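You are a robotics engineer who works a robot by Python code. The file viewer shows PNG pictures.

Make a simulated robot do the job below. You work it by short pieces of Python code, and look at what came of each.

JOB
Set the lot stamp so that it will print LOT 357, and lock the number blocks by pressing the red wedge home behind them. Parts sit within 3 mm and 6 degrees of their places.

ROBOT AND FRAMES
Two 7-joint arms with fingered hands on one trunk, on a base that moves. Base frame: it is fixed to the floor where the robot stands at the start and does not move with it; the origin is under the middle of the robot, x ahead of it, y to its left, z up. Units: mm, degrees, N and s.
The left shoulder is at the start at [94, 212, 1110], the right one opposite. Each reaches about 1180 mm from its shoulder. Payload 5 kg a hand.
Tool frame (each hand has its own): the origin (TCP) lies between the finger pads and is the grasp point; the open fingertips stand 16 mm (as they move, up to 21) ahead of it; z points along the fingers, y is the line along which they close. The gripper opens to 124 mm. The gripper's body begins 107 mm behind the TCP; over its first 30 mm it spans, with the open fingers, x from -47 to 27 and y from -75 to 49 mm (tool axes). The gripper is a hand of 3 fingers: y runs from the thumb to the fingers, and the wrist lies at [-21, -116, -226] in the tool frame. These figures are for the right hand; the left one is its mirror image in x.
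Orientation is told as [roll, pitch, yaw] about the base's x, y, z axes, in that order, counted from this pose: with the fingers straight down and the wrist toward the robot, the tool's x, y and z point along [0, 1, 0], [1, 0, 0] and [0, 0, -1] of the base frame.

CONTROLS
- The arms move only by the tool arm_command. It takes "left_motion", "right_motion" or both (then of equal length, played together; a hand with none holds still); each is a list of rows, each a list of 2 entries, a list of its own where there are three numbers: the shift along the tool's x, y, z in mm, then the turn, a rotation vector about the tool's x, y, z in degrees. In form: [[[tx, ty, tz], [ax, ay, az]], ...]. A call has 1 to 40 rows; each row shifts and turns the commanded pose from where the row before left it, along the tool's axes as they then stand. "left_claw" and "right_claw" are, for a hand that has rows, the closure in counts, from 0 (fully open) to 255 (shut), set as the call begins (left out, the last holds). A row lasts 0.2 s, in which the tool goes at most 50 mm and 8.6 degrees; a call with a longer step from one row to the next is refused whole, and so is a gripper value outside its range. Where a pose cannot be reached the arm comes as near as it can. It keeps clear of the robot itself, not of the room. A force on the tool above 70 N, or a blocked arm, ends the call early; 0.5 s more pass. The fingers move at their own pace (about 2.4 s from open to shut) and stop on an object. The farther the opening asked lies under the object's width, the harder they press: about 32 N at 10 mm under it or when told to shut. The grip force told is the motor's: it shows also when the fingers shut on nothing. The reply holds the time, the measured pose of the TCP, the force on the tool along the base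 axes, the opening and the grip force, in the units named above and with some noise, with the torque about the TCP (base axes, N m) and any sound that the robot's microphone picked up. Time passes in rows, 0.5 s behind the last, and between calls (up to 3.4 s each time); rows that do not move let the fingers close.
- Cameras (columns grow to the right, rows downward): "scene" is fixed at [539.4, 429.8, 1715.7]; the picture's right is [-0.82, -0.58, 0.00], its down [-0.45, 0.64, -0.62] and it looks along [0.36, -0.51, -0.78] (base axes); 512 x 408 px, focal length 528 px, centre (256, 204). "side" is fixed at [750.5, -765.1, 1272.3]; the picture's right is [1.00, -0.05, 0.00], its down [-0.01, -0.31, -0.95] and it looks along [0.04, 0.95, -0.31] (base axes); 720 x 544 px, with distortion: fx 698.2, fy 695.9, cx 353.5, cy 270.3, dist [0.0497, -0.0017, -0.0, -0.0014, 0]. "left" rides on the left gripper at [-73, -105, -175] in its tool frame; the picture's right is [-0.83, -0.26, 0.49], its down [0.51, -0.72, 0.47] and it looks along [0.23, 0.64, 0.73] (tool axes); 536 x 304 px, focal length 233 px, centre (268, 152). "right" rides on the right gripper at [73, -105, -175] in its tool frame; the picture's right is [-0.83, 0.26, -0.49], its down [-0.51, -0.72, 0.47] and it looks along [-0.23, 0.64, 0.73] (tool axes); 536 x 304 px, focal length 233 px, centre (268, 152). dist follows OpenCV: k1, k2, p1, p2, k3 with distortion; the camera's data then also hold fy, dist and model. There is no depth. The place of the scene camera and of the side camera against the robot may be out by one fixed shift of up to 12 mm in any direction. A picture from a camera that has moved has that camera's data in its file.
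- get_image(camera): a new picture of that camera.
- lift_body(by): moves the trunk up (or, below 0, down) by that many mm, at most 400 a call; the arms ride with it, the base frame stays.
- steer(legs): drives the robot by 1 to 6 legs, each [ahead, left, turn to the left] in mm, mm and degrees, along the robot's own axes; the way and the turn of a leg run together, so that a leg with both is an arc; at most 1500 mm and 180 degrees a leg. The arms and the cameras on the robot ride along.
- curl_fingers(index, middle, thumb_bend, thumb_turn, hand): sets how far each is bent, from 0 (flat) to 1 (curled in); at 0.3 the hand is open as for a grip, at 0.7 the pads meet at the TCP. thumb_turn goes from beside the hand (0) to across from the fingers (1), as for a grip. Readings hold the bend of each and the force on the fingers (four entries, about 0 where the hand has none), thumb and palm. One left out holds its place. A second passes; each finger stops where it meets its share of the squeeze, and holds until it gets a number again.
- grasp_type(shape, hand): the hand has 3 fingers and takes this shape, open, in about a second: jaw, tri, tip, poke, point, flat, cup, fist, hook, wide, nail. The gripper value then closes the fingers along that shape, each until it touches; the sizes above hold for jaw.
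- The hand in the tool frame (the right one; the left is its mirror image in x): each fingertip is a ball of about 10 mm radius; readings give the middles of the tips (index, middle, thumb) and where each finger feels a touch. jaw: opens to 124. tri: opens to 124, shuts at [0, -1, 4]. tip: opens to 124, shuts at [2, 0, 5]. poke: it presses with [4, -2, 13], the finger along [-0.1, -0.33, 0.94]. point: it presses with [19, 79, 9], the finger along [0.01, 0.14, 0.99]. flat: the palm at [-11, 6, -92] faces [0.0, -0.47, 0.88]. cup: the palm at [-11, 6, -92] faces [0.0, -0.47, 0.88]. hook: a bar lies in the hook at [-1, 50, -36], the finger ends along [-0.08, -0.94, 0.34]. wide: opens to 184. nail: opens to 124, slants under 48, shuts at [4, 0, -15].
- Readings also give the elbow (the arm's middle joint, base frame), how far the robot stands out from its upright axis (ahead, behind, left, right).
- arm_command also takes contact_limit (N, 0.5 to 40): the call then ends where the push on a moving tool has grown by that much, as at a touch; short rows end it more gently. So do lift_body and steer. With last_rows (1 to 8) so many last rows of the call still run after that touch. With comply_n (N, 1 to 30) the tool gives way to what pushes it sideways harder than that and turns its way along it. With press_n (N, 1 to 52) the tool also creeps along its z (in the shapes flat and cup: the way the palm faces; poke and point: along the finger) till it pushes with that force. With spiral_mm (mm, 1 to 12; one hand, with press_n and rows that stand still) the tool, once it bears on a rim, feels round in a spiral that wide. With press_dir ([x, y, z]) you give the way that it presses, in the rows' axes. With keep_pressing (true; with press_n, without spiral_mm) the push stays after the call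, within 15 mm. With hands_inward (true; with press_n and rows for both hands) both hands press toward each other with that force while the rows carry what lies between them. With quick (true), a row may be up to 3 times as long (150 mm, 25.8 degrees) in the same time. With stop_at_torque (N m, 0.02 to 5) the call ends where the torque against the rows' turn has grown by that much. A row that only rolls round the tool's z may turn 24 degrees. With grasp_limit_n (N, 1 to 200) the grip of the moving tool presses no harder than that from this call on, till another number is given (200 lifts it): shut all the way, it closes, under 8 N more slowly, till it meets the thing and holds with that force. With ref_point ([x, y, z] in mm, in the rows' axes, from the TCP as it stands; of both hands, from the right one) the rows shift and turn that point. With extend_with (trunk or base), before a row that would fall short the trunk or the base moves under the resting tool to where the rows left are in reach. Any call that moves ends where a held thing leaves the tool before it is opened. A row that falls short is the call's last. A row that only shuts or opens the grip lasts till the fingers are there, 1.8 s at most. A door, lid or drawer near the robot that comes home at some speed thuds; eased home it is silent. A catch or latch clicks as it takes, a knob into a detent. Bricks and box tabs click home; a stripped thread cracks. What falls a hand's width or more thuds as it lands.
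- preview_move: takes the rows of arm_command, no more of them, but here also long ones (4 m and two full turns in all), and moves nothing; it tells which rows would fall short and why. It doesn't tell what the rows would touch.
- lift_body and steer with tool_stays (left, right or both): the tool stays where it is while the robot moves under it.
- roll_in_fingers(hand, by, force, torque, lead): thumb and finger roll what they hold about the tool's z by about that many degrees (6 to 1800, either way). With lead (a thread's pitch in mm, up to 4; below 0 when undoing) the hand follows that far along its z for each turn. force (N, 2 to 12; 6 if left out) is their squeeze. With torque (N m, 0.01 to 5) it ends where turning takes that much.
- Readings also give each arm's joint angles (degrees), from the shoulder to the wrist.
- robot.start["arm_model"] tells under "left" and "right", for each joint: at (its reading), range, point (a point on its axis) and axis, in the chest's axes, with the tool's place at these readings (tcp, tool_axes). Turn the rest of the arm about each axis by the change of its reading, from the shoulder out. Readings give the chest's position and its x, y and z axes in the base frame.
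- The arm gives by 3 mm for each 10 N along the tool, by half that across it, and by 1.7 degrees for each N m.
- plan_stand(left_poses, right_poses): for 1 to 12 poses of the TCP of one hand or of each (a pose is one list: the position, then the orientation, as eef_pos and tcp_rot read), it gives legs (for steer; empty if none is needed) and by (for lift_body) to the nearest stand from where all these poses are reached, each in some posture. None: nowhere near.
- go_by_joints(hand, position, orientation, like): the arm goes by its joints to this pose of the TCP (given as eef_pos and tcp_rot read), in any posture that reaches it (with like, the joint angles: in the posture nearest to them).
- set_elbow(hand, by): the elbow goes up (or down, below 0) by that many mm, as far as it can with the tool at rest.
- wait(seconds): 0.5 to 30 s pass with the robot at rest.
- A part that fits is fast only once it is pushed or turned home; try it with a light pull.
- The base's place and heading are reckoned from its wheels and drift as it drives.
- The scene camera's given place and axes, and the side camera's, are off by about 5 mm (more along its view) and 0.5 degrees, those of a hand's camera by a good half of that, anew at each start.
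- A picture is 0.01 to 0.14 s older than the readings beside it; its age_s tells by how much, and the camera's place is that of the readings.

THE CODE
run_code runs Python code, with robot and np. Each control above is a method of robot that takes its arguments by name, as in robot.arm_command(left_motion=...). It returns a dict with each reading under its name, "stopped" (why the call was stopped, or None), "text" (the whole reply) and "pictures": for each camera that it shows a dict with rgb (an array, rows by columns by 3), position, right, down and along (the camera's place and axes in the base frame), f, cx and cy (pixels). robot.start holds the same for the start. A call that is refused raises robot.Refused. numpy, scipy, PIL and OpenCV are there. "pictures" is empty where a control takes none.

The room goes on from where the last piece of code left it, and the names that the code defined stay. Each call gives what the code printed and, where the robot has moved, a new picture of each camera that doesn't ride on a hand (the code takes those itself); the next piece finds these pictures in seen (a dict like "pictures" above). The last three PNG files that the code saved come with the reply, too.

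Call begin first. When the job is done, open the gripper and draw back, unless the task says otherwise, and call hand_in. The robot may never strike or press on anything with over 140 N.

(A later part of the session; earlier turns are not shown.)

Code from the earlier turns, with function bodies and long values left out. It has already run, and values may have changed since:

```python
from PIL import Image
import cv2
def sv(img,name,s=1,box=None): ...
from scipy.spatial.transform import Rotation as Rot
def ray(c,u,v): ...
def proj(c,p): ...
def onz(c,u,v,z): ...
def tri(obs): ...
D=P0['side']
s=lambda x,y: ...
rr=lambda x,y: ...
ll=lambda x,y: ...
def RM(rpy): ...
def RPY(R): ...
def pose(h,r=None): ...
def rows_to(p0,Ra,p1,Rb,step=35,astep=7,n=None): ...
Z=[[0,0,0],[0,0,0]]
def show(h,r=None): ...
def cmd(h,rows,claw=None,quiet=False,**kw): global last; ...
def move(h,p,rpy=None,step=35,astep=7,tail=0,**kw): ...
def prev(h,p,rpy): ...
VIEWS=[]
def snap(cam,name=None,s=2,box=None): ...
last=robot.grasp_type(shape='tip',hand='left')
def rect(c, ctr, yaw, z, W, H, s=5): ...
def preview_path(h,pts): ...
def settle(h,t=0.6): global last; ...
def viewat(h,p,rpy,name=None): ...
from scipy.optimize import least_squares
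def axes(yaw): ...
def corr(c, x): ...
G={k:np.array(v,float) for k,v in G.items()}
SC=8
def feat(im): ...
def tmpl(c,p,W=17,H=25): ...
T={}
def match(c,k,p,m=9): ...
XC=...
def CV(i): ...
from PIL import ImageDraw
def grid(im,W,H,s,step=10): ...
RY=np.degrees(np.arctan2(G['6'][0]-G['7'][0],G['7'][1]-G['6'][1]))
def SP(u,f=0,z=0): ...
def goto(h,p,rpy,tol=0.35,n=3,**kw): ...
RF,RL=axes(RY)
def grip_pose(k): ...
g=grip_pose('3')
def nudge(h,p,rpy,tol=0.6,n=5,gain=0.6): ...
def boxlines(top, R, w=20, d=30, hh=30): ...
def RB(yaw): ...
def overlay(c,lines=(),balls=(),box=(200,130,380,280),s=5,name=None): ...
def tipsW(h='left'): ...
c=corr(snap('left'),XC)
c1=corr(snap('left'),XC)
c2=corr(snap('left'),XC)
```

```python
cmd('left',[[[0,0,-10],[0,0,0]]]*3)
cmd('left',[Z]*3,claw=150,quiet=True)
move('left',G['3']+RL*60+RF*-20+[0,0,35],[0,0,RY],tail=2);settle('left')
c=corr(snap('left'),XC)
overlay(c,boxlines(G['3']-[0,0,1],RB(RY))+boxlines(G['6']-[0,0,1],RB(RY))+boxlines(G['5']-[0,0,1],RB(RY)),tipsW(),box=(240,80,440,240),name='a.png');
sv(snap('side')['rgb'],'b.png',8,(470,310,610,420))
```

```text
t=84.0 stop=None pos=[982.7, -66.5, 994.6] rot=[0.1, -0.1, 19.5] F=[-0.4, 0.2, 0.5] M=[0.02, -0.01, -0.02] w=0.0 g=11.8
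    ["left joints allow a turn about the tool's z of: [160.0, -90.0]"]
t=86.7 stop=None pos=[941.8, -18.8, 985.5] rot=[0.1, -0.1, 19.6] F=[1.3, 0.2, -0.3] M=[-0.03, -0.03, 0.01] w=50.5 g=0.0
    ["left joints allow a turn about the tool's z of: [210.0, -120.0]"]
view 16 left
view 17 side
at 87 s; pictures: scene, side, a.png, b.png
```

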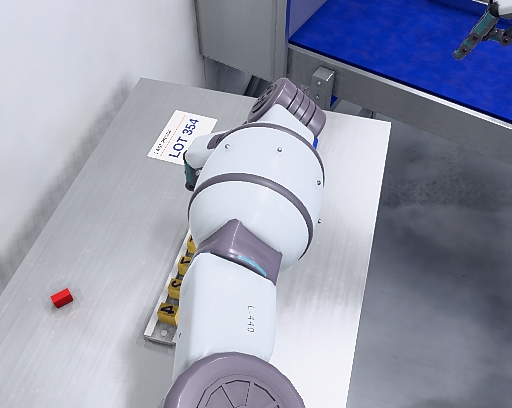

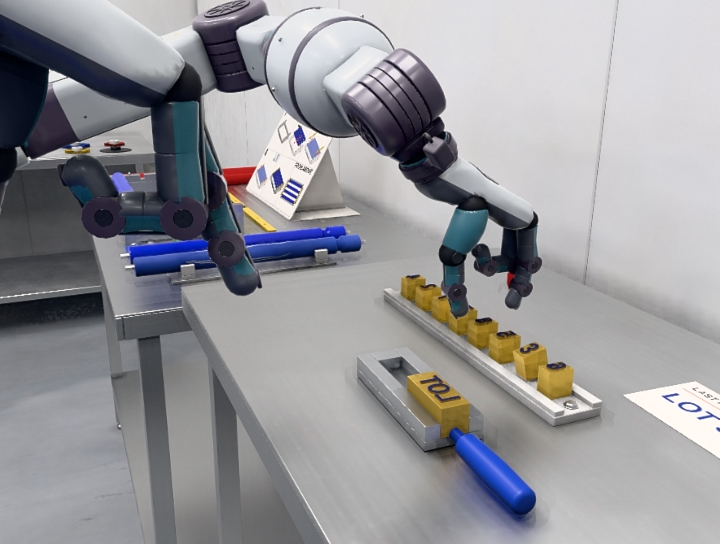

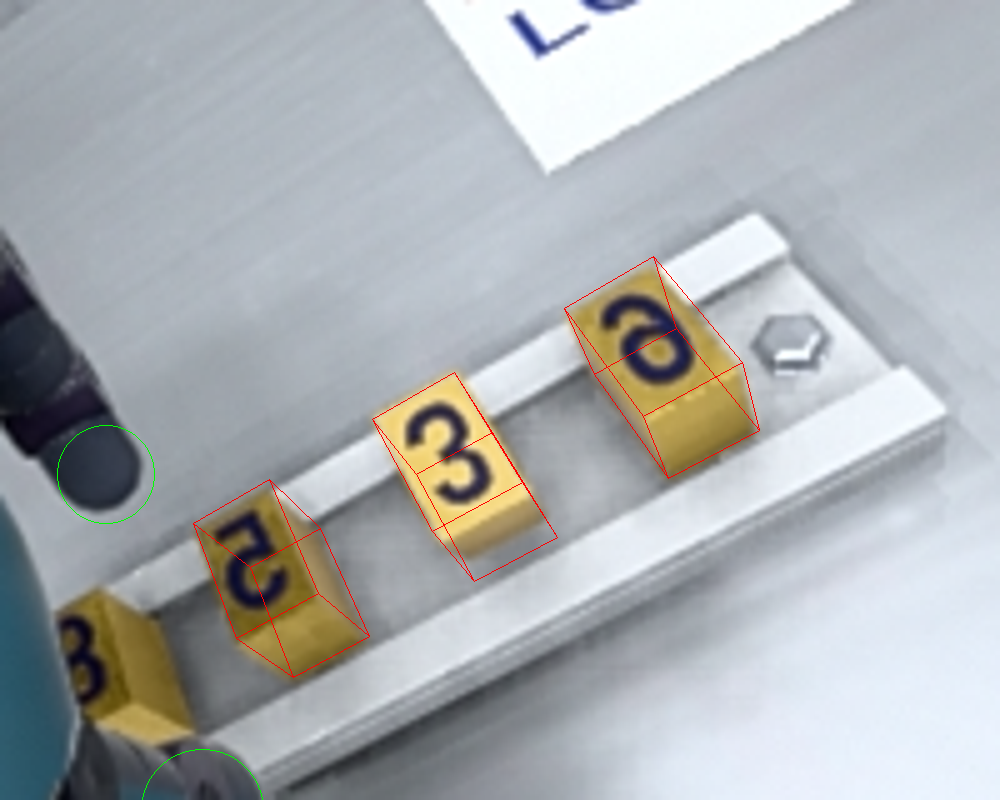

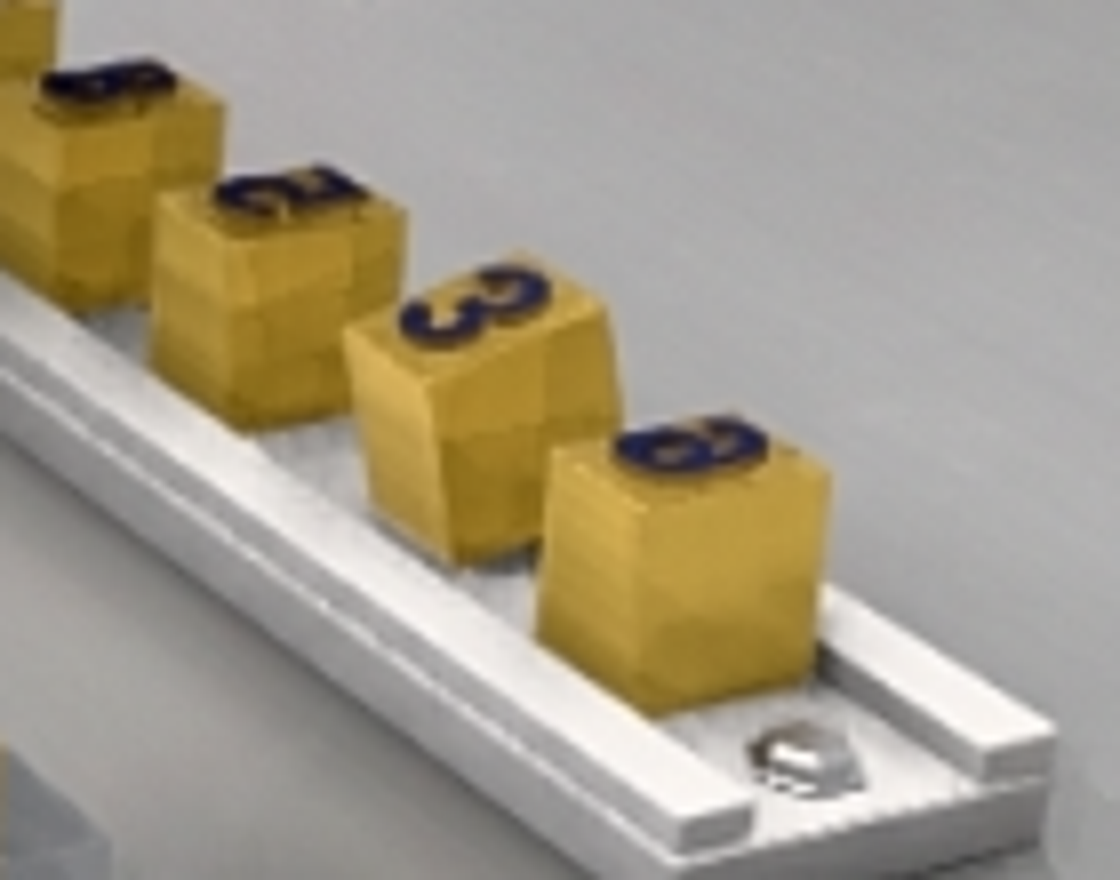

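```python
c=corr(VIEWS[16],XC)
pts={(-1,1,0):(373,418),(1,1,0):(456,372),(1,-1,0):(527,490),(-1,-1,0):(440,543),(-1,-1,1):(467,560),(1,-1,1):(547,513)}
def bp(x):
    return x[:3],RB(RY)@Rot.from_rotvec(np.radians(x[3:])).as_matrix()
def res(x):
    t,R=bp(x);r=[]
    for (a,b,e),uv in pts.items():
        P=t+R@np.array([a*10,b*15,-30*e]);r+=list(proj(c,P)[0]-(np.array(uv)/5+[240,80]))
        if e: r.append((P[2]-916.5)*2)
    return r
so=least_squares(res,np.r_[G['3'],0,0,0]);print(so.x,so.fun)
t,R=bp(so.x);print('rel',RB(RY).T@(t-G['3']),'centre',RB(RY).T@(t-R[:,2]*15-G['3']))
B3=(t,R)
overlay(c,boxlines(t,R),box=(240,80,440,240),name='a.png');
sv(np.hstack([overlay(corr(VIEWS[13],XC),box=(225,160,305,240),s=9),overlay(corr(VIEWS[14],XC),boxlines(G['3']-[0,0,1],RB(RY)),box=(225,160,305,240),s=9)]),'b.png')
```

```text
[979.  -69.8 949.3  14.8  -0.6  -0.2] [-0.7 -0.3 -0.4 -0.8  0.8  0.6  0.1 -0.2 -0.1 -0.1 -0.2  0.2  0.6  0.1]
rel [ 0.4 -2.8  1.9] centre [  0.6   1.  -12.6]
at 87 s; pictures: a.png, b.png
```

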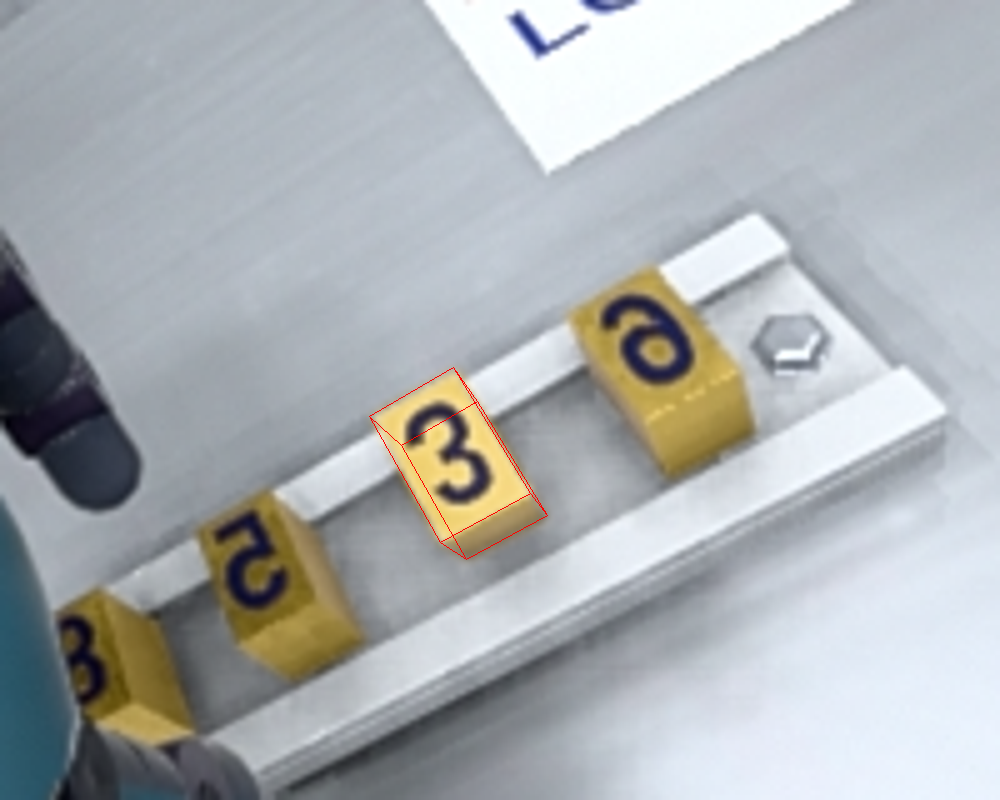

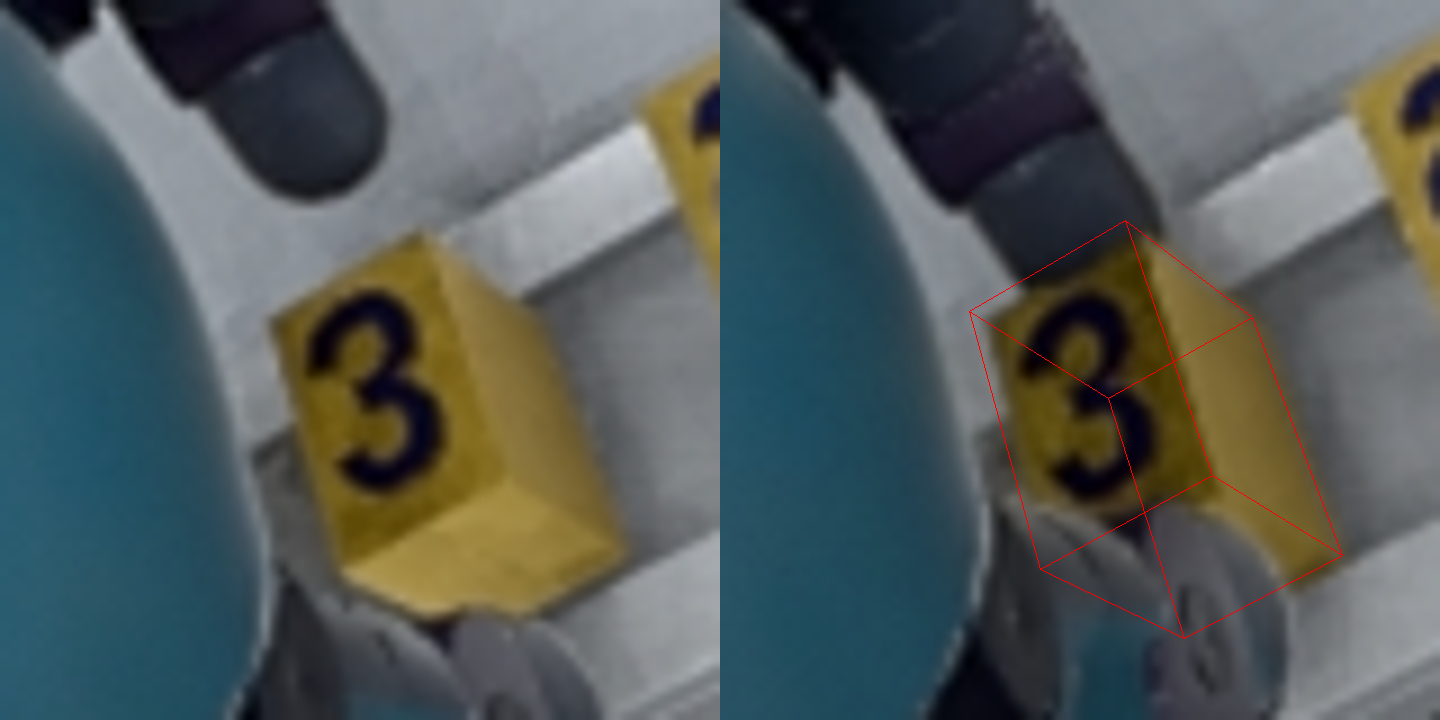

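```python
t,R=B3
ctr3=t-R[:,2]*12.5
ro=[0,-8,RY];Rt=RM(ro)
g=ctr3-Rt@np.array([-1.0,-0.5,4.5]);print(g)
move('left',g-Rt[:,2]*32,ro,tail=1,quiet=True)
cmd('left',[Z]*2,claw=165,quiet=True)
nudge('left',g-Rt[:,2]*32,ro,n=2)
move('left',g,ro,step=4,contact_limit=4,tail=1)
nudge('left',g,ro,n=3)
print(last['left_fingertips'])
c=corr(snap('left'),XC)
a=overlay(c,boxlines(t,R),tipsW(),box=(215,150,315,250),s=7)
b=overlay(snap('side'),box=(480,300,580,400),s=7)
sv(np.hstack([a,b]),'a.png')
```

```text
[981.6 -67.9 941.7]
err(tool) [-0.9  0.1  0.9] [-0.1, -7.8, 19.6] [-0.5, -0.5, -0.4] 1
t=92.1 stop=None pos=[981.4, -66.8, 940.0] rot=[-0.1, -7.8, 19.6] F=[0.4, -0.6, -0.6] M=[0.01, 0.01, -0.02] w=44.7 g=0.0
    ["left joints allow a turn about the tool's z of: [190.0, -110.0]"]
err(tool) [0.3 0.5 0.4] [-0.1, -7.8, 19.6] [-0.2, 0.4, 0.4] 2
[[-1.2, 31.6, 5.0], [12.9, -5.4, -55.8], [-0.9, -33.2, 3.9]]
view 18 left
view 19 side
at 94 s; pictures: scene, side, a.png
```

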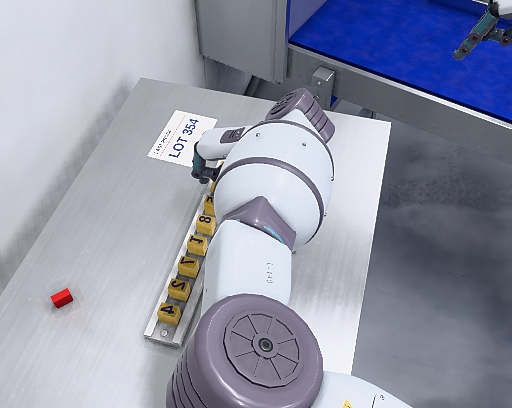

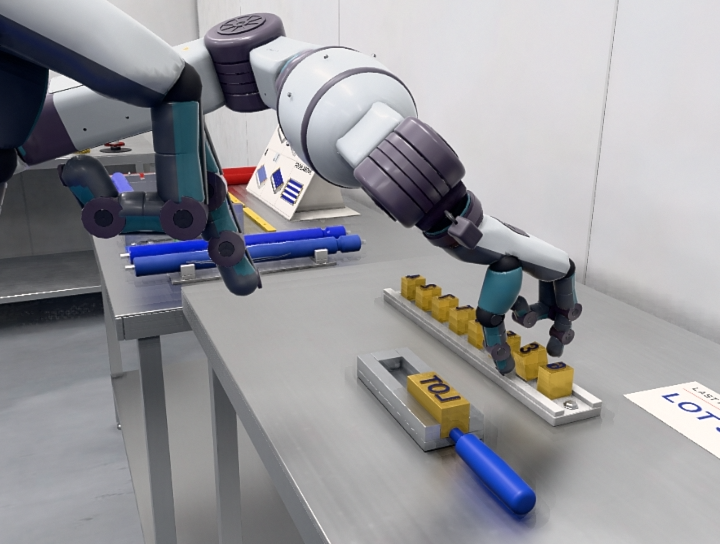

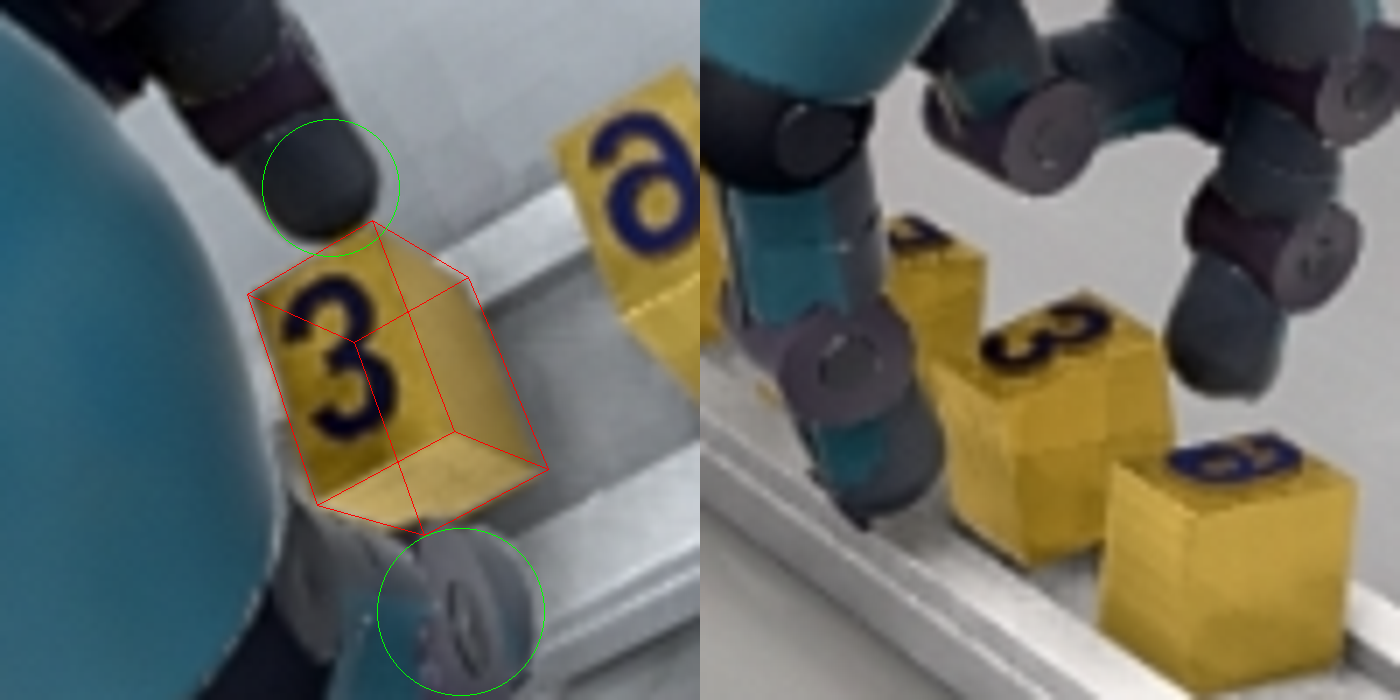

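```python
# calibrate the side camera on the glyphs (start picture)
D0=dict(D)
def corrW(c,x):
    d=dict(c);Q=Rot.from_rotvec(np.radians(x[3:6])).as_matrix();d['position']=c['position']+x[:3]
    for k in('right','down','along'): d[k]=Q@c[k]
    return d
man={'6':(648,348),'3':(570,297),'5':(498,252),'8':(431,210),'7':(321,139),'O':(300,413),'T':(276,388)}
so=least_squares(lambda x:np.r_[np.ravel([(proj(corrW(D0,x),G[k])[0]-(np.array(v)/3+[340,250]))/.5 for k,v in man.items()]),x[:3]/10,x[3:]/.5],np.zeros(6))
XS=so.x;print(XS,so.fun[:14]*.5)
cs=corrW(VIEWS[19],XS)
overlay(cs,boxlines(t,R)+boxlines(G['6']-[0,0,1],RB(RY)),tipsW(),box=(480,310,590,410),s=10,name='a.png');
```

```text
[ -9.  -13.2   4.3  -0.3  -0.5  -0.5] [ 0.1 -0.5 -0.   0.2  0.  -0.1  0.6  0.1 -0.2  0.  -0.1 -0.1 -0.4  0.3]
at 94 s; pictures: a.png
```

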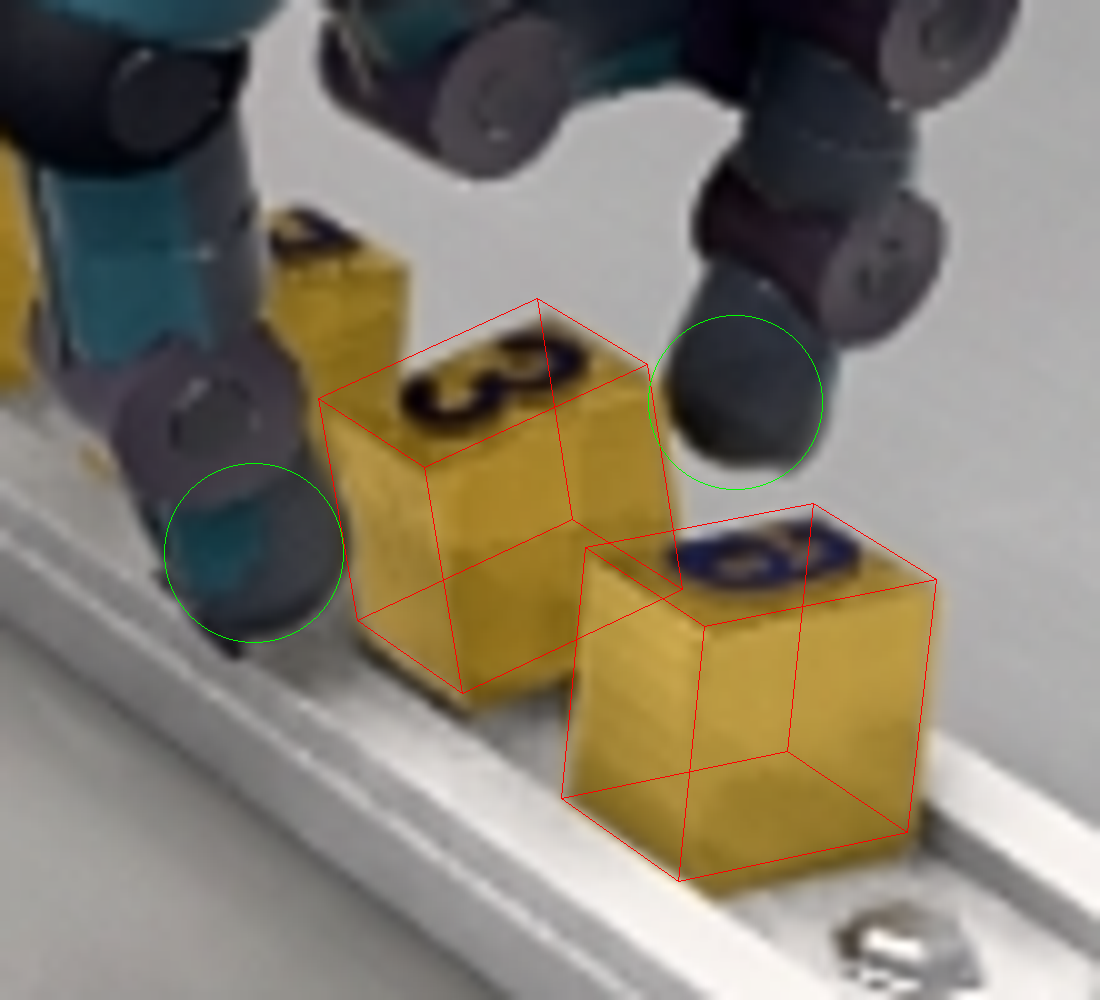

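```python
XC[2]+=2.2
for k in G: G[k][2]-=2.2
XS[2]-=2.2
def hand(h='left'): print('  w',last[h+'_width'],'tips',last[h+'_fingertips'][0::2],'ff',last[h+'_finger forces'],'touch',last.get(h+'_touch'))
def both(name=None,sbox=None,s=6):
    c=corr(snap('left'),XC);cs=corrW(snap('side'),XS)
    u,v=proj(cs,pose('left')[0]-[0,0,10])[0].astype(int)
    im=np.hstack([overlay(c,box=(220,155,320,255),s=s),overlay(cs,box=(u-50,v-50,u+50,v+50),s=s)])
    if name: sv(im,name)
    return im
cmd('left',[Z],claw=178,quiet=True)
cmd('left',[[[0,0,1],[0,0,0]]]*2+[Z],contact_limit=3)
cmd('left',[Z]*6,claw=255,grasp_limit_n=10);hand()
ims=[both(s=5)]
for i in range(2):
    cmd('left',rows_to(*pose('left'),pose('left')[0]+[0,0,4],pose('left')[1],step=1.5));hand()
    ims.append(both(s=5))
    if last['stopped']: break
sv(np.vstack(ims),'a.png')
```

```text
t=95.5 stop=None pos=[981.6, -68.2, 938.8] rot=[-0.1, -7.8, 19.6] F=[0.5, -0.2, 0.2] M=[-0.01, -0.04, 0.0] w=38.0 g=0.0
    ["left joints allow a turn about the tool's z of: [190.0, -110.0]"]
t=97.6 stop=None pos=[981.4, -68.3, 938.8] rot=[-0.1, -7.8, 19.6] F=[-0.4, -0.5, -0.2] M=[0.01, 0.02, -0.02] w=29.3 g=10.1
    ["left joints allow a turn about the tool's z of: [190.0, -110.0]"]
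  w 29.3 tips [[-2.4, 22.3, 3.4], [0.2, -24.0, 3.4]] ff [7.0, 0.0, 0.0, 0.0, 7.6, 0.0] touch [[-1.8, 15.2, 5.0], None, [0.0, -15.0, 2.2]]
view 20 left
view 21 side
t=98.7 stop=None pos=[980.4, -67.6, 942.1] rot=[-0.1, -7.8, 19.6] F=[0.8, -0.3, -2.2] M=[0.0, 0.02, -0.01] w=29.3 g=9.6
    ["left joints allow a turn about the tool's z of: [190.0, -110.0]"]
  w 29.3 tips [[-1.1, 22.0, 5.1], [-0.1, -22.6, 2.8]] ff [6.9, 0.1, 0.0, 0.0, 7.3, 0.0] touch [[-2.0, 15.3, 5.1], None, [0.1, -15.0, 1.5]]
view 22 left
view 23 side
t=99.6 stop=None pos=[983.1, -67.8, 946.7] rot=[-0.1, -7.8, 19.6] F=[0.2, -0.1, -1.5] M=[-0.03, -0.01, 0.01] w=29.3 g=9.6
    ["left joints allow a turn about the tool's z of: [190.0, -110.0]"]
  w 29.3 tips [[-1.1, 22.0, 5.1], [-0.1, -22.6, 2.8]] ff [6.9, 0.0, 0.1, 0.0, 7.4, 0.0] touch [[-2.4, 14.7, 4.8], None, [0.3, -15.4, 1.8]]
view 24 left
view 25 side
at 100 s; pictures: scene, side, a.png
```

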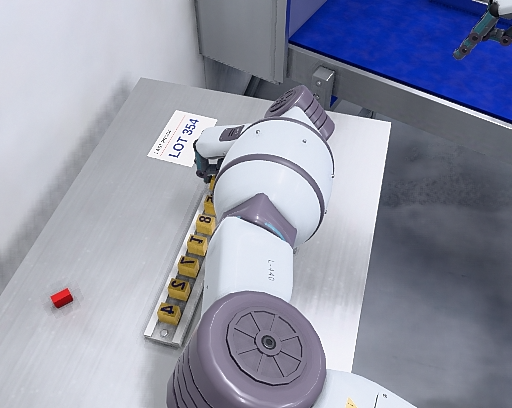

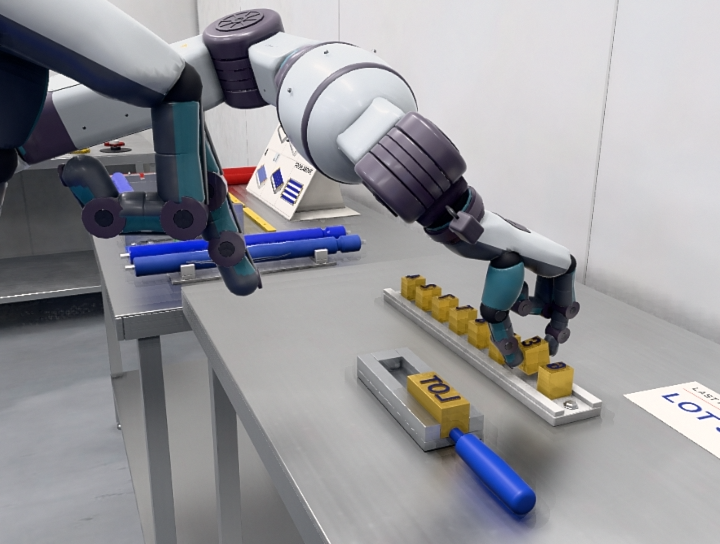

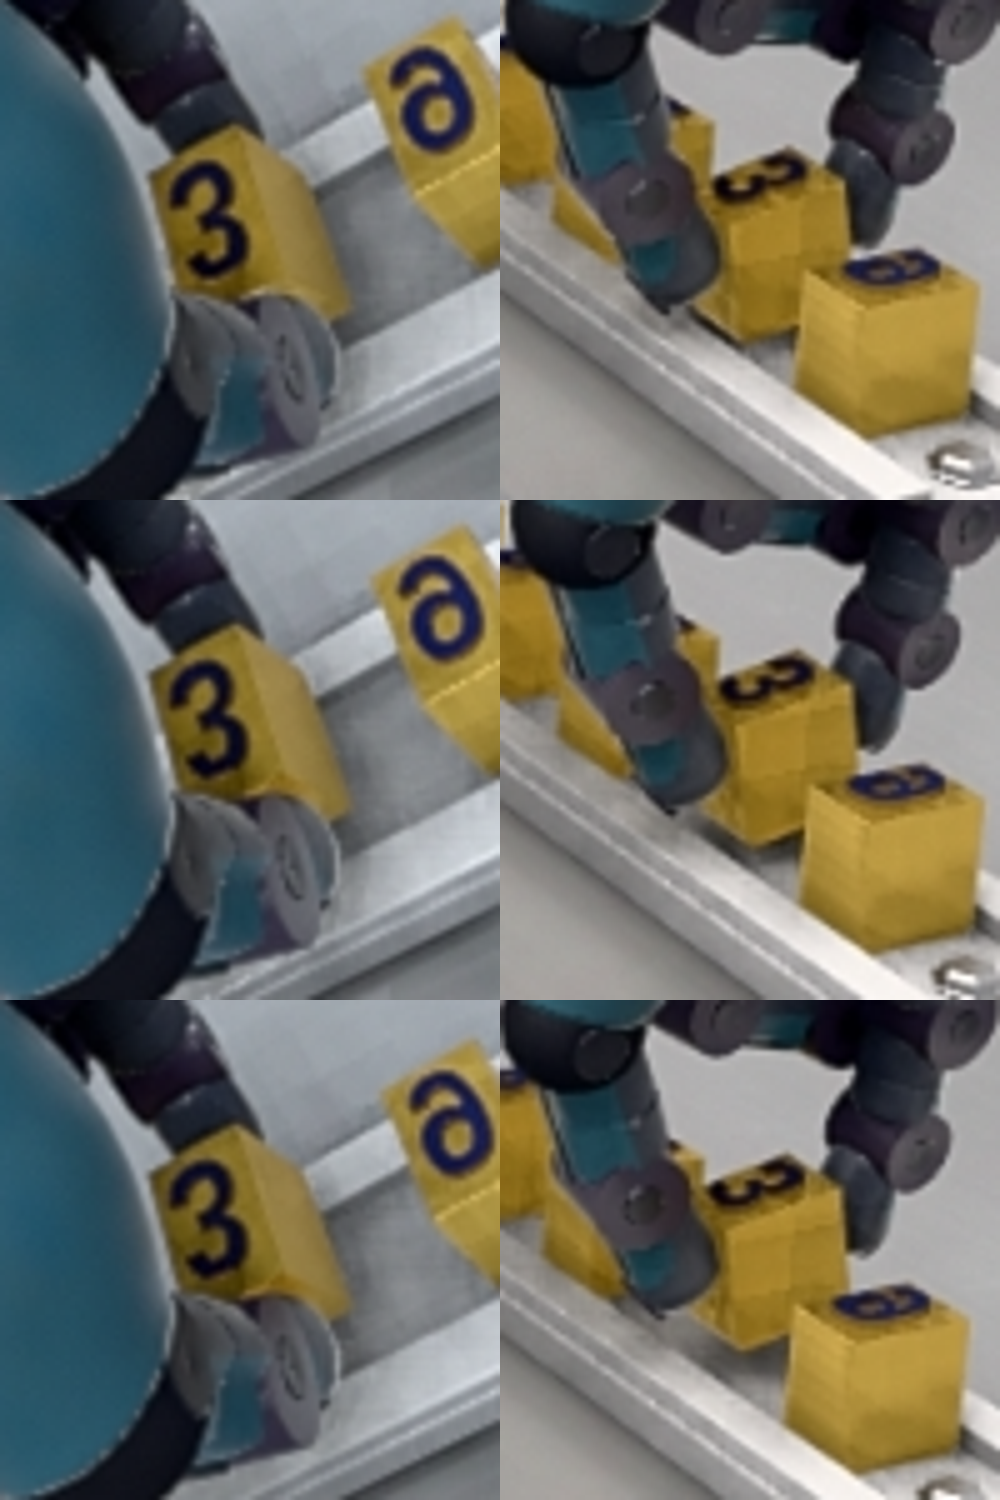

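```python
p,R=pose('left')
move('left',p+[0,0,50],None,step=6);hand()
if not last['stopped']:
    move('left',[900,20,1000],[0,3,-20],step=15,astep=5);hand()
if not last['stopped']:
    move('left',[790,80,990],[0,3,-95],step=15,astep=5);hand()
if not last['stopped']:
    move('left',[790,80,945],[0,3,-95],step=8,tail=2);hand()
both('a.png');
```

```text
t=101.8 stop=None pos=[981.5, -67.1, 994.4] rot=[-0.1, -7.8, 19.6] F=[-0.3, -0.5, -1.3] M=[-0.03, 0.0, 0.03] w=27.5 g=10.2
    ["left joints allow a turn about the tool's z of: [180.0, -110.0]"]
  w 27.5 tips [[-1.1, 22.0, 5.1], [-0.9, -22.6, 2.7]] ff [7.4, 0.1, 0.1, 0.0, 7.7, 0.0] touch [[-1.8, 15.3, 5.2], None, [-1.3, -15.2, 3.1]]
t=104.0 stop=None pos=[898.8, 19.4, 1002.3] rot=[0.3, 2.5, -19.7] F=[0.0, 0.2, -1.6] M=[0.0, 0.01, -0.01] w=27.2 g=10.0
    ["left joints allow a turn about the tool's z of: [190.0, -160.0]"]
  w 27.2 tips [[-1.3, 22.9, 5.1], [-0.9, -22.6, 2.7]] ff [7.4, 0.1, 0.1, 0.0, 7.5, 0.1] touch [[-2.1, 15.2, 4.8], None, [-1.1, -14.8, 2.1]]
t=107.6 stop=None pos=[790.7, 80.4, 991.1] rot=[-0.2, 3.0, -95.4] F=[0.0, 0.7, -1.6] M=[0.04, 0.0, 0.01] w=26.7 g=9.7
    ["left joints allow a turn about the tool's z of: [140.0, -210.0]"]
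  w 26.7 tips [[-2.5, 22.3, 5.1], [-0.5, -22.9, 3.6]] ff [7.3, 0.0, 0.0, 0.1, 7.3, 0.0] touch [[-1.8, 14.3, 4.7], None, [0.1, -15.4, 2.9]]
t=109.2 stop=None pos=[790.3, 78.8, 944.6] rot=[-0.4, 3.0, -94.8] F=[0.0, 0.0, -1.7] M=[-0.01, -0.04, 0.04] w=26.7 g=10.3
    ["left joints allow a turn about the tool's z of: [140.0, -210.0]"]
  w 26.7 tips [[-2.5, 22.3, 5.1], [-0.5, -22.9, 3.6]] ff [7.4, 0.0, 0.1, 0.1, 7.2, 0.0] touch [[-2.7, 14.6, 5.1], None, [-0.1, -15.8, 3.9]]
view 26 left
view 27 side
at 109 s; pictures: scene, side, a.png
```

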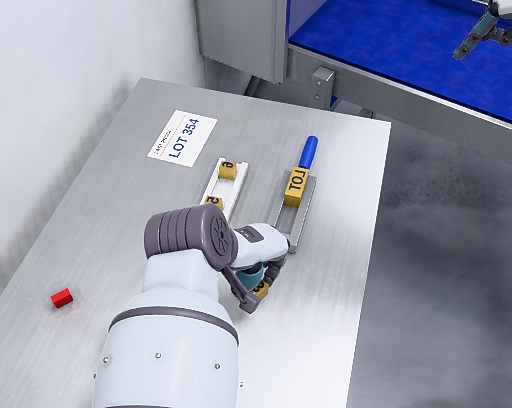

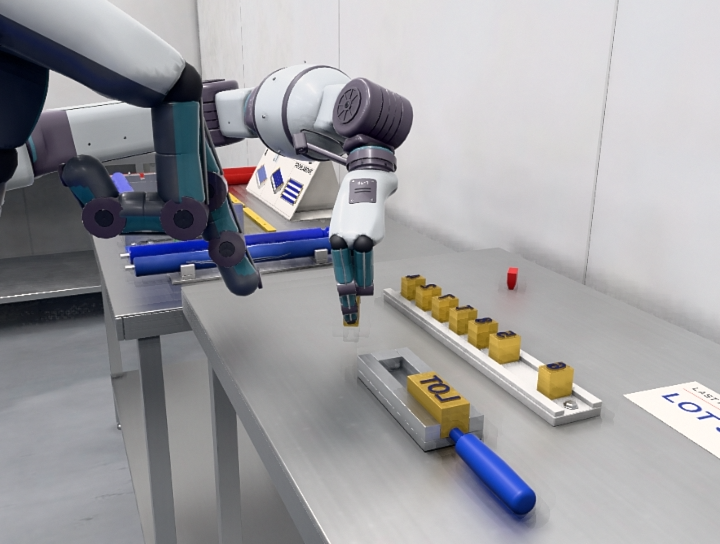

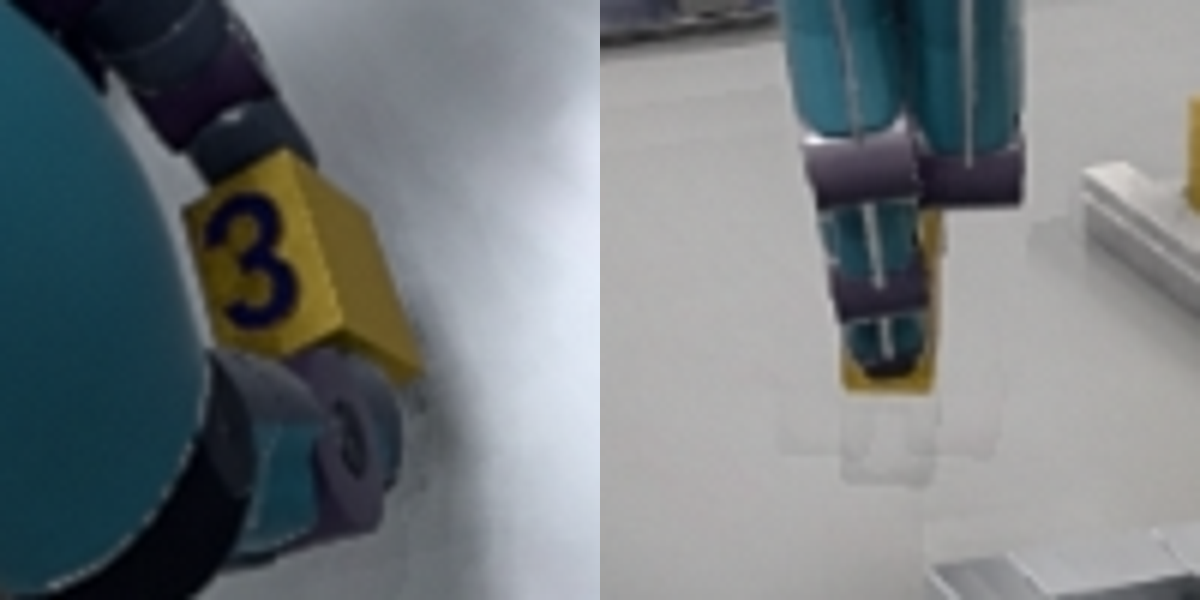

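```python
p,R=pose('left')
cmd('left',rows_to(p,R,p-[0,0,26],R,step=1.0),contact_limit=3.5);hand()
ims=[both(s=5)]
if last['stopped']:
    cmd('left',[Z]*3,claw=185);cmd('left',[Z]*2,claw=150,quiet=True)
    ims.append(both(s=5))
    PT=pose('left')
    move('left',PT[0]+[0,0,50],None,step=10,tail=1)
sv(np.vstack(ims),'a.png')
```

```text
t=114.2 stop=stopped in row 22 (left hand): the force on the tool changed by as much as was asked; the commanded pose now lies on the row's line, as far along as the tool got pos=[791.2, 77.8, 924.5] rot=[-0.4, 3.0, -94.8] F=[1.5, -0.5, -0.5] M=[0.0, 0.0, -0.01] w=28.0 g=10.1
    ["left joints allow a turn about the tool's z of: [140.0, -190.0]", "stopped in row 22 (left hand): the force on the tool changed by as much as was asked; the commanded pose now lies on the row's line, as far along as the tool got"]
  w 28.0 tips [[-2.5, 22.3, 5.1], [-1.1, -24.4, 3.0]] ff [8.3, 0.0, 0.0, 0.0, 8.3, 0.0] touch [[-1.9, 15.3, 4.8], None, [-1.3, -15.4, 3.0]]
view 28 left
view 29 side
t=116.0 stop=None pos=[791.2, 77.7, 924.6] rot=[-0.4, 3.0, -94.8] F=[-0.2, 0.4, -0.9] M=[0.0, 0.01, -0.01] w=34.0 g=0.0
    ["left joints allow a turn about the tool's z of: [140.0, -190.0]"]
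view 30 left
view 31 side
t=118.4 stop=None pos=[789.0, 77.6, 975.9] rot=[-0.4, 3.0, -94.8] F=[-0.3, 0.0, -0.2] M=[0.0, 0.02, -0.02] w=49.4 g=0.0
    ["left joints allow a turn about the tool's z of: [140.0, -210.0]"]
at 118 s; pictures: scene, side, a.png
```

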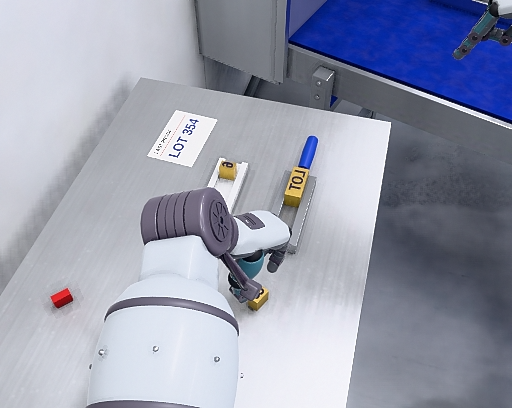

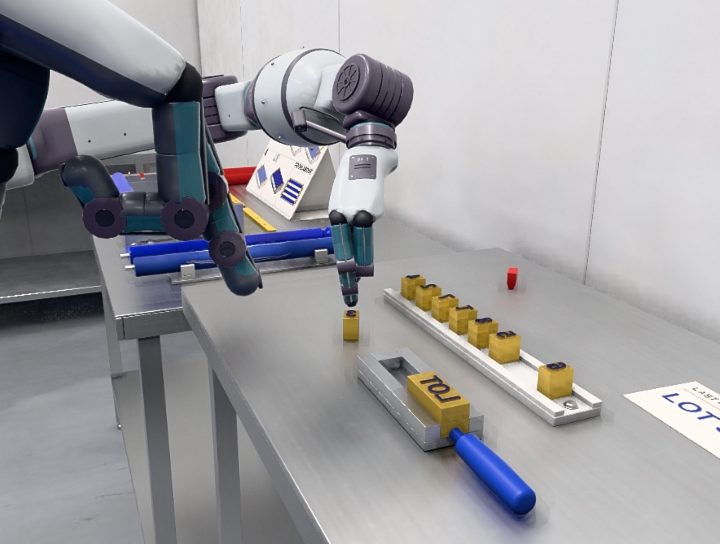

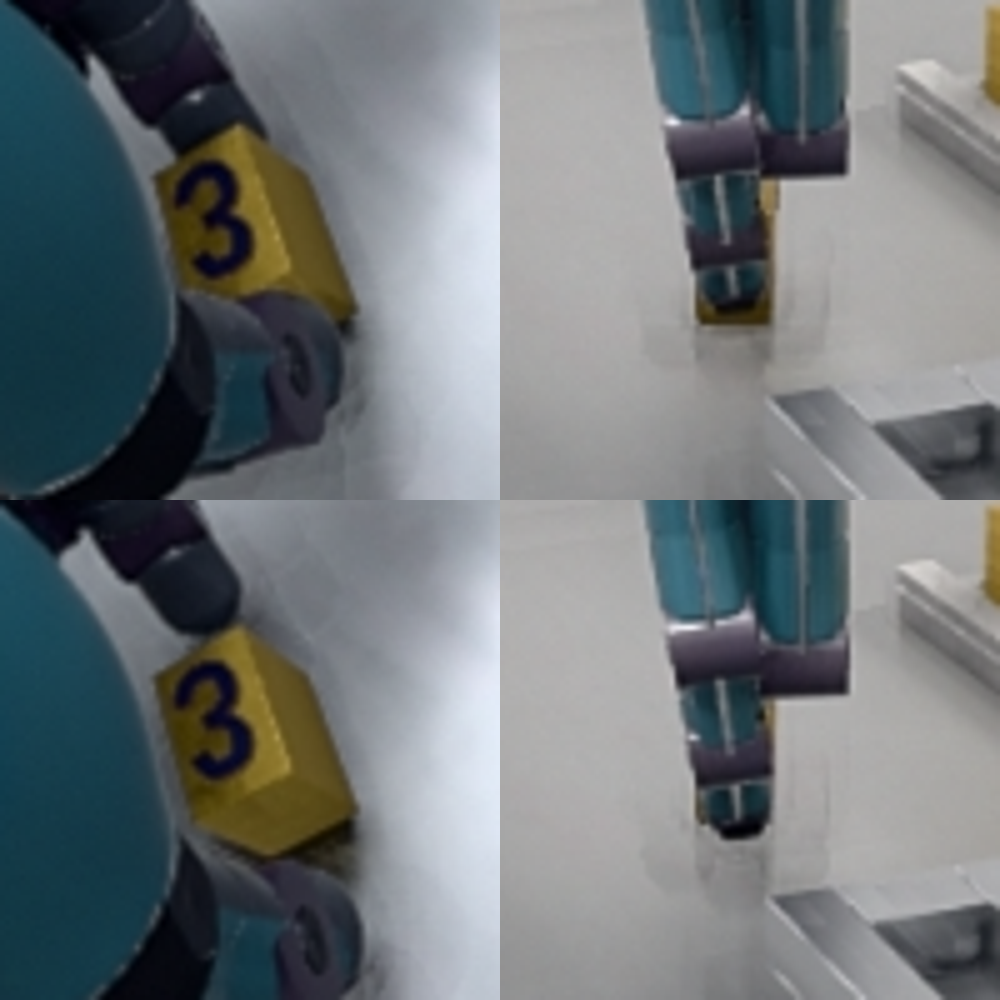

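```python
b3=np.array([791.,77.,933.])
ids=[]
for yw in (-60,10,85):
    Rt=RM([0,0,yw]);p=b3-Rt@np.array([-55,15,55])
    viewat('left',p,[0,0,yw]);ids.append(len(VIEWS)-1)
print(last['left_joint angles'],last['left_elbow'])
def fitglyph(k,ids,p0,yaw0,fixz=None):
    # photometric fit of glyph template k (as it stood in the rack, yaw 20) over several views
    t=T[k];H,W=np.array(t.shape)/SC
    p=np.array(p0,float);yaw=yaw0
    for it in range(3):
        obs=[];ys=[]
        for i in ids:
            c=CV(i);best=(-1,)
            for dy in (np.arange(-10,10.1,1) if it==0 else np.arange(-2.5,2.6,.25)):
                m=8 if it==0 else 4
                im=feat(rect(c,p,yaw+dy,p[2],W+2*m,H+2*m,SC))
                _,mx,_,(x,y)=cv2.minMaxLoc(cv2.matchTemplate(im,t,cv2.TM_CCOEFF_NORMED))
                if mx>best[0]:
                    f,l=axes(yaw+dy);best=(mx,yaw+dy,p-l*(x/SC-m)-f*(y/SC-m))
            obs.append((c,*proj(c,best[2])[0]));ys.append((round(best[0],2),best[1]))
        if fixz is None: p,e=tri(obs)
        else:
            ps=np.array([onz(*o,fixz) for o in obs]);p=ps.mean(0);e=(ps-p).round(1).tolist()
        yaw=np.mean([y[1] for y in ys])
    print(k,p,'yaw',round(yaw,2),ys,e);return p,yaw
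g3,y3=fitglyph('3',ids,b3,-95)
sv(np.hstack([grid(rect(CV(i),g3,y3+180,g3[2]-1.2,44,60,8),44,60,8,5) for i in ids]),'a.png')
```

```text
t=120.7 stop=None pos=[832.1, 118.2, 987.5] rot=[0.1, -0.4, -60.0] F=[0.6, 0.7, -0.2] M=[0.01, 0.03, 0.0] w=49.4 g=0.1
view 32 left
t=124.2 stop=None pos=[766.8, 127.7, 988.8] rot=[0.1, 0.0, 10.2] F=[0.3, -0.2, -1.0] M=[0.01, 0.0, 0.02] w=49.4 g=0.2
view 33 left
t=127.7 stop=None pos=[734.9, 67.9, 986.4] rot=[0.1, 0.1, 84.8] F=[-0.5, 0.4, -0.2] M=[0.0, 0.0, -0.01] w=49.4 g=0.2
view 34 left
[156.2, 22.8, -112.4, 112.2, 104.8, -107.6, 164.7] [597.8, 365.0, 1335.8]
3 [789.2  80.  932.3] yaw -96.0 [(0.96, np.float64(-95.5)), (0.97, np.float64(-96.5)), (0.97, np.float64(-96.0))] [[-0.1, 0.2], [0.3, -0.1], [-0.2, -0.1]]
at 128 s; pictures: scene, side, a.png
```

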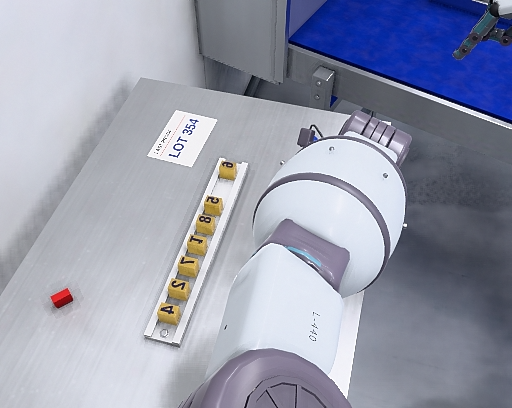

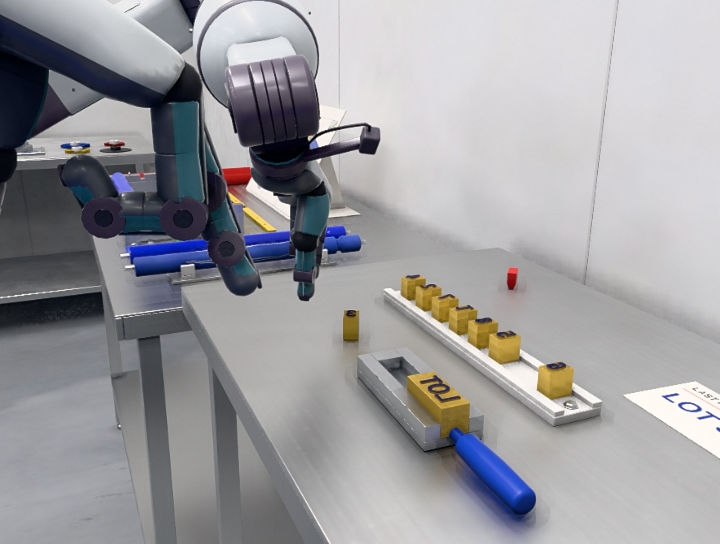

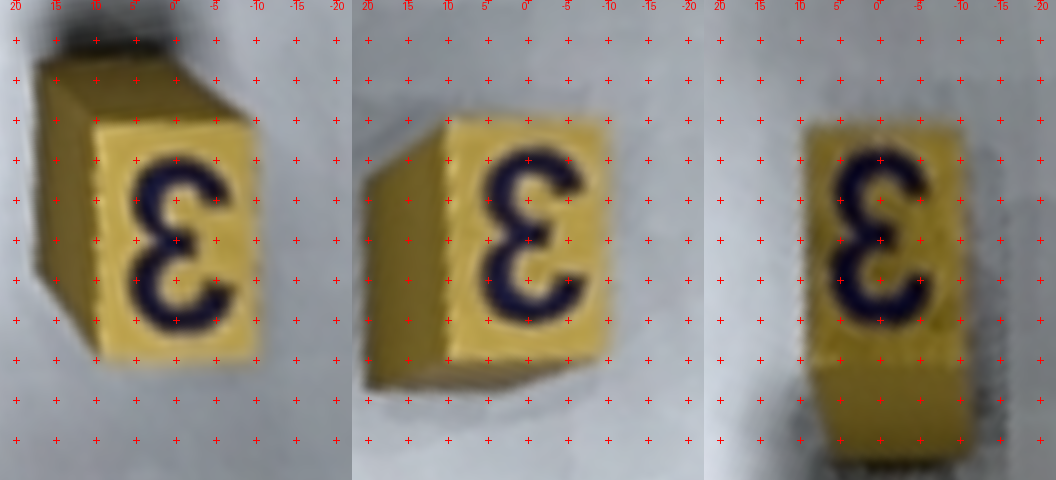

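```python
def approach(gl,yaw,depth=9.0,claw=165):
    # gl: glyph centre (1.2 above the block's top)
    Rt=RM([0,0,yaw]);g=np.array(gl)-[0,0,1.2+depth]-Rt@np.array([-1.2,-0.3,4.2])
    move('left',g+[0,0,34],[0,0,yaw],step=20,tail=1,quiet=True)
    cmd('left',[Z]*2,claw=claw,quiet=True)
    nudge('left',g+[0,0,34],[0,0,yaw],n=2)
    move('left',g+[0,0,2],[0,0,yaw],step=4,contact_limit=4,tail=1)
    if last['stopped']: return None
    nudge('left',g,[0,0,yaw],n=4,gain=0.7)
    return g
g=approach(g3,84.2)
if g is not None:
    cmd('left',[Z],claw=180,quiet=True)
    ims=[both(s=5)]
    cmd('left',[Z]*6,claw=255,grasp_limit_n=10);hand()
    GP=pose('left')
    ims.append(both(s=5))
    cmd('left',rows_to(*GP,GP[0]+[0,0,10],GP[1],step=2));hand()
    ims.append(both(s=5))
    sv(np.vstack(ims),'a.png')
```

```text
err(tool) [-0.4  0.8 -0.2] [-0.2, -0.1, 84.4] [-0.3, -0.3, 0.2] 1
t=133.3 stop=None pos=[787.2, 80.3, 928.5] rot=[-0.3, -0.1, 84.4] F=[0.5, 0.5, 0.3] M=[0.01, -0.03, -0.01] w=43.7 g=0.2
    ["left joints allow a turn about the tool's z of: [320.0, -40.0]"]
err(tool) [-0.9  0.7 -0.5] [-0.2, -0.1, 84.4] [-0.7, -1.4, 0.1] 3
view 35 left
view 36 side
t=138.6 stop=None pos=[788.9, 81.1, 926.3] rot=[-0.2, -0.1, 84.4] F=[0.3, 0.3, 0.2] M=[0.03, 0.01, -0.01] w=27.8 g=10.1
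    ["left joints allow a turn about the tool's z of: [320.0, -40.0]"]
  w 27.8 tips [[-2.5, 22.2, 4.9], [0.2, -23.7, 2.5]] ff [8.8, 0.0, 0.0, 0.0, 8.9, 0.0] touch [[-2.2, 16.1, 5.2], None, [-0.2, -14.6, 3.4]]
view 37 left
view 38 side
t=139.9 stop=None pos=[787.4, 81.2, 937.3] rot=[-0.2, -0.1, 84.4] F=[-0.3, -0.4, -1.3] M=[-0.02, -0.01, 0.02] w=27.7 g=10.1
    ["left joints allow a turn about the tool's z of: [320.0, -40.0]"]
  w 27.7 tips [[-2.5, 22.2, 4.9], [0.2, -23.7, 2.5]] ff [8.7, 0.1, 0.0, 0.0, 8.9, 0.0] touch [[-1.7, 15.7, 5.4], None, [-0.4, -14.1, 3.3]]
view 39 left
view 40 side
at 140 s; pictures: scene, side, a.png
```

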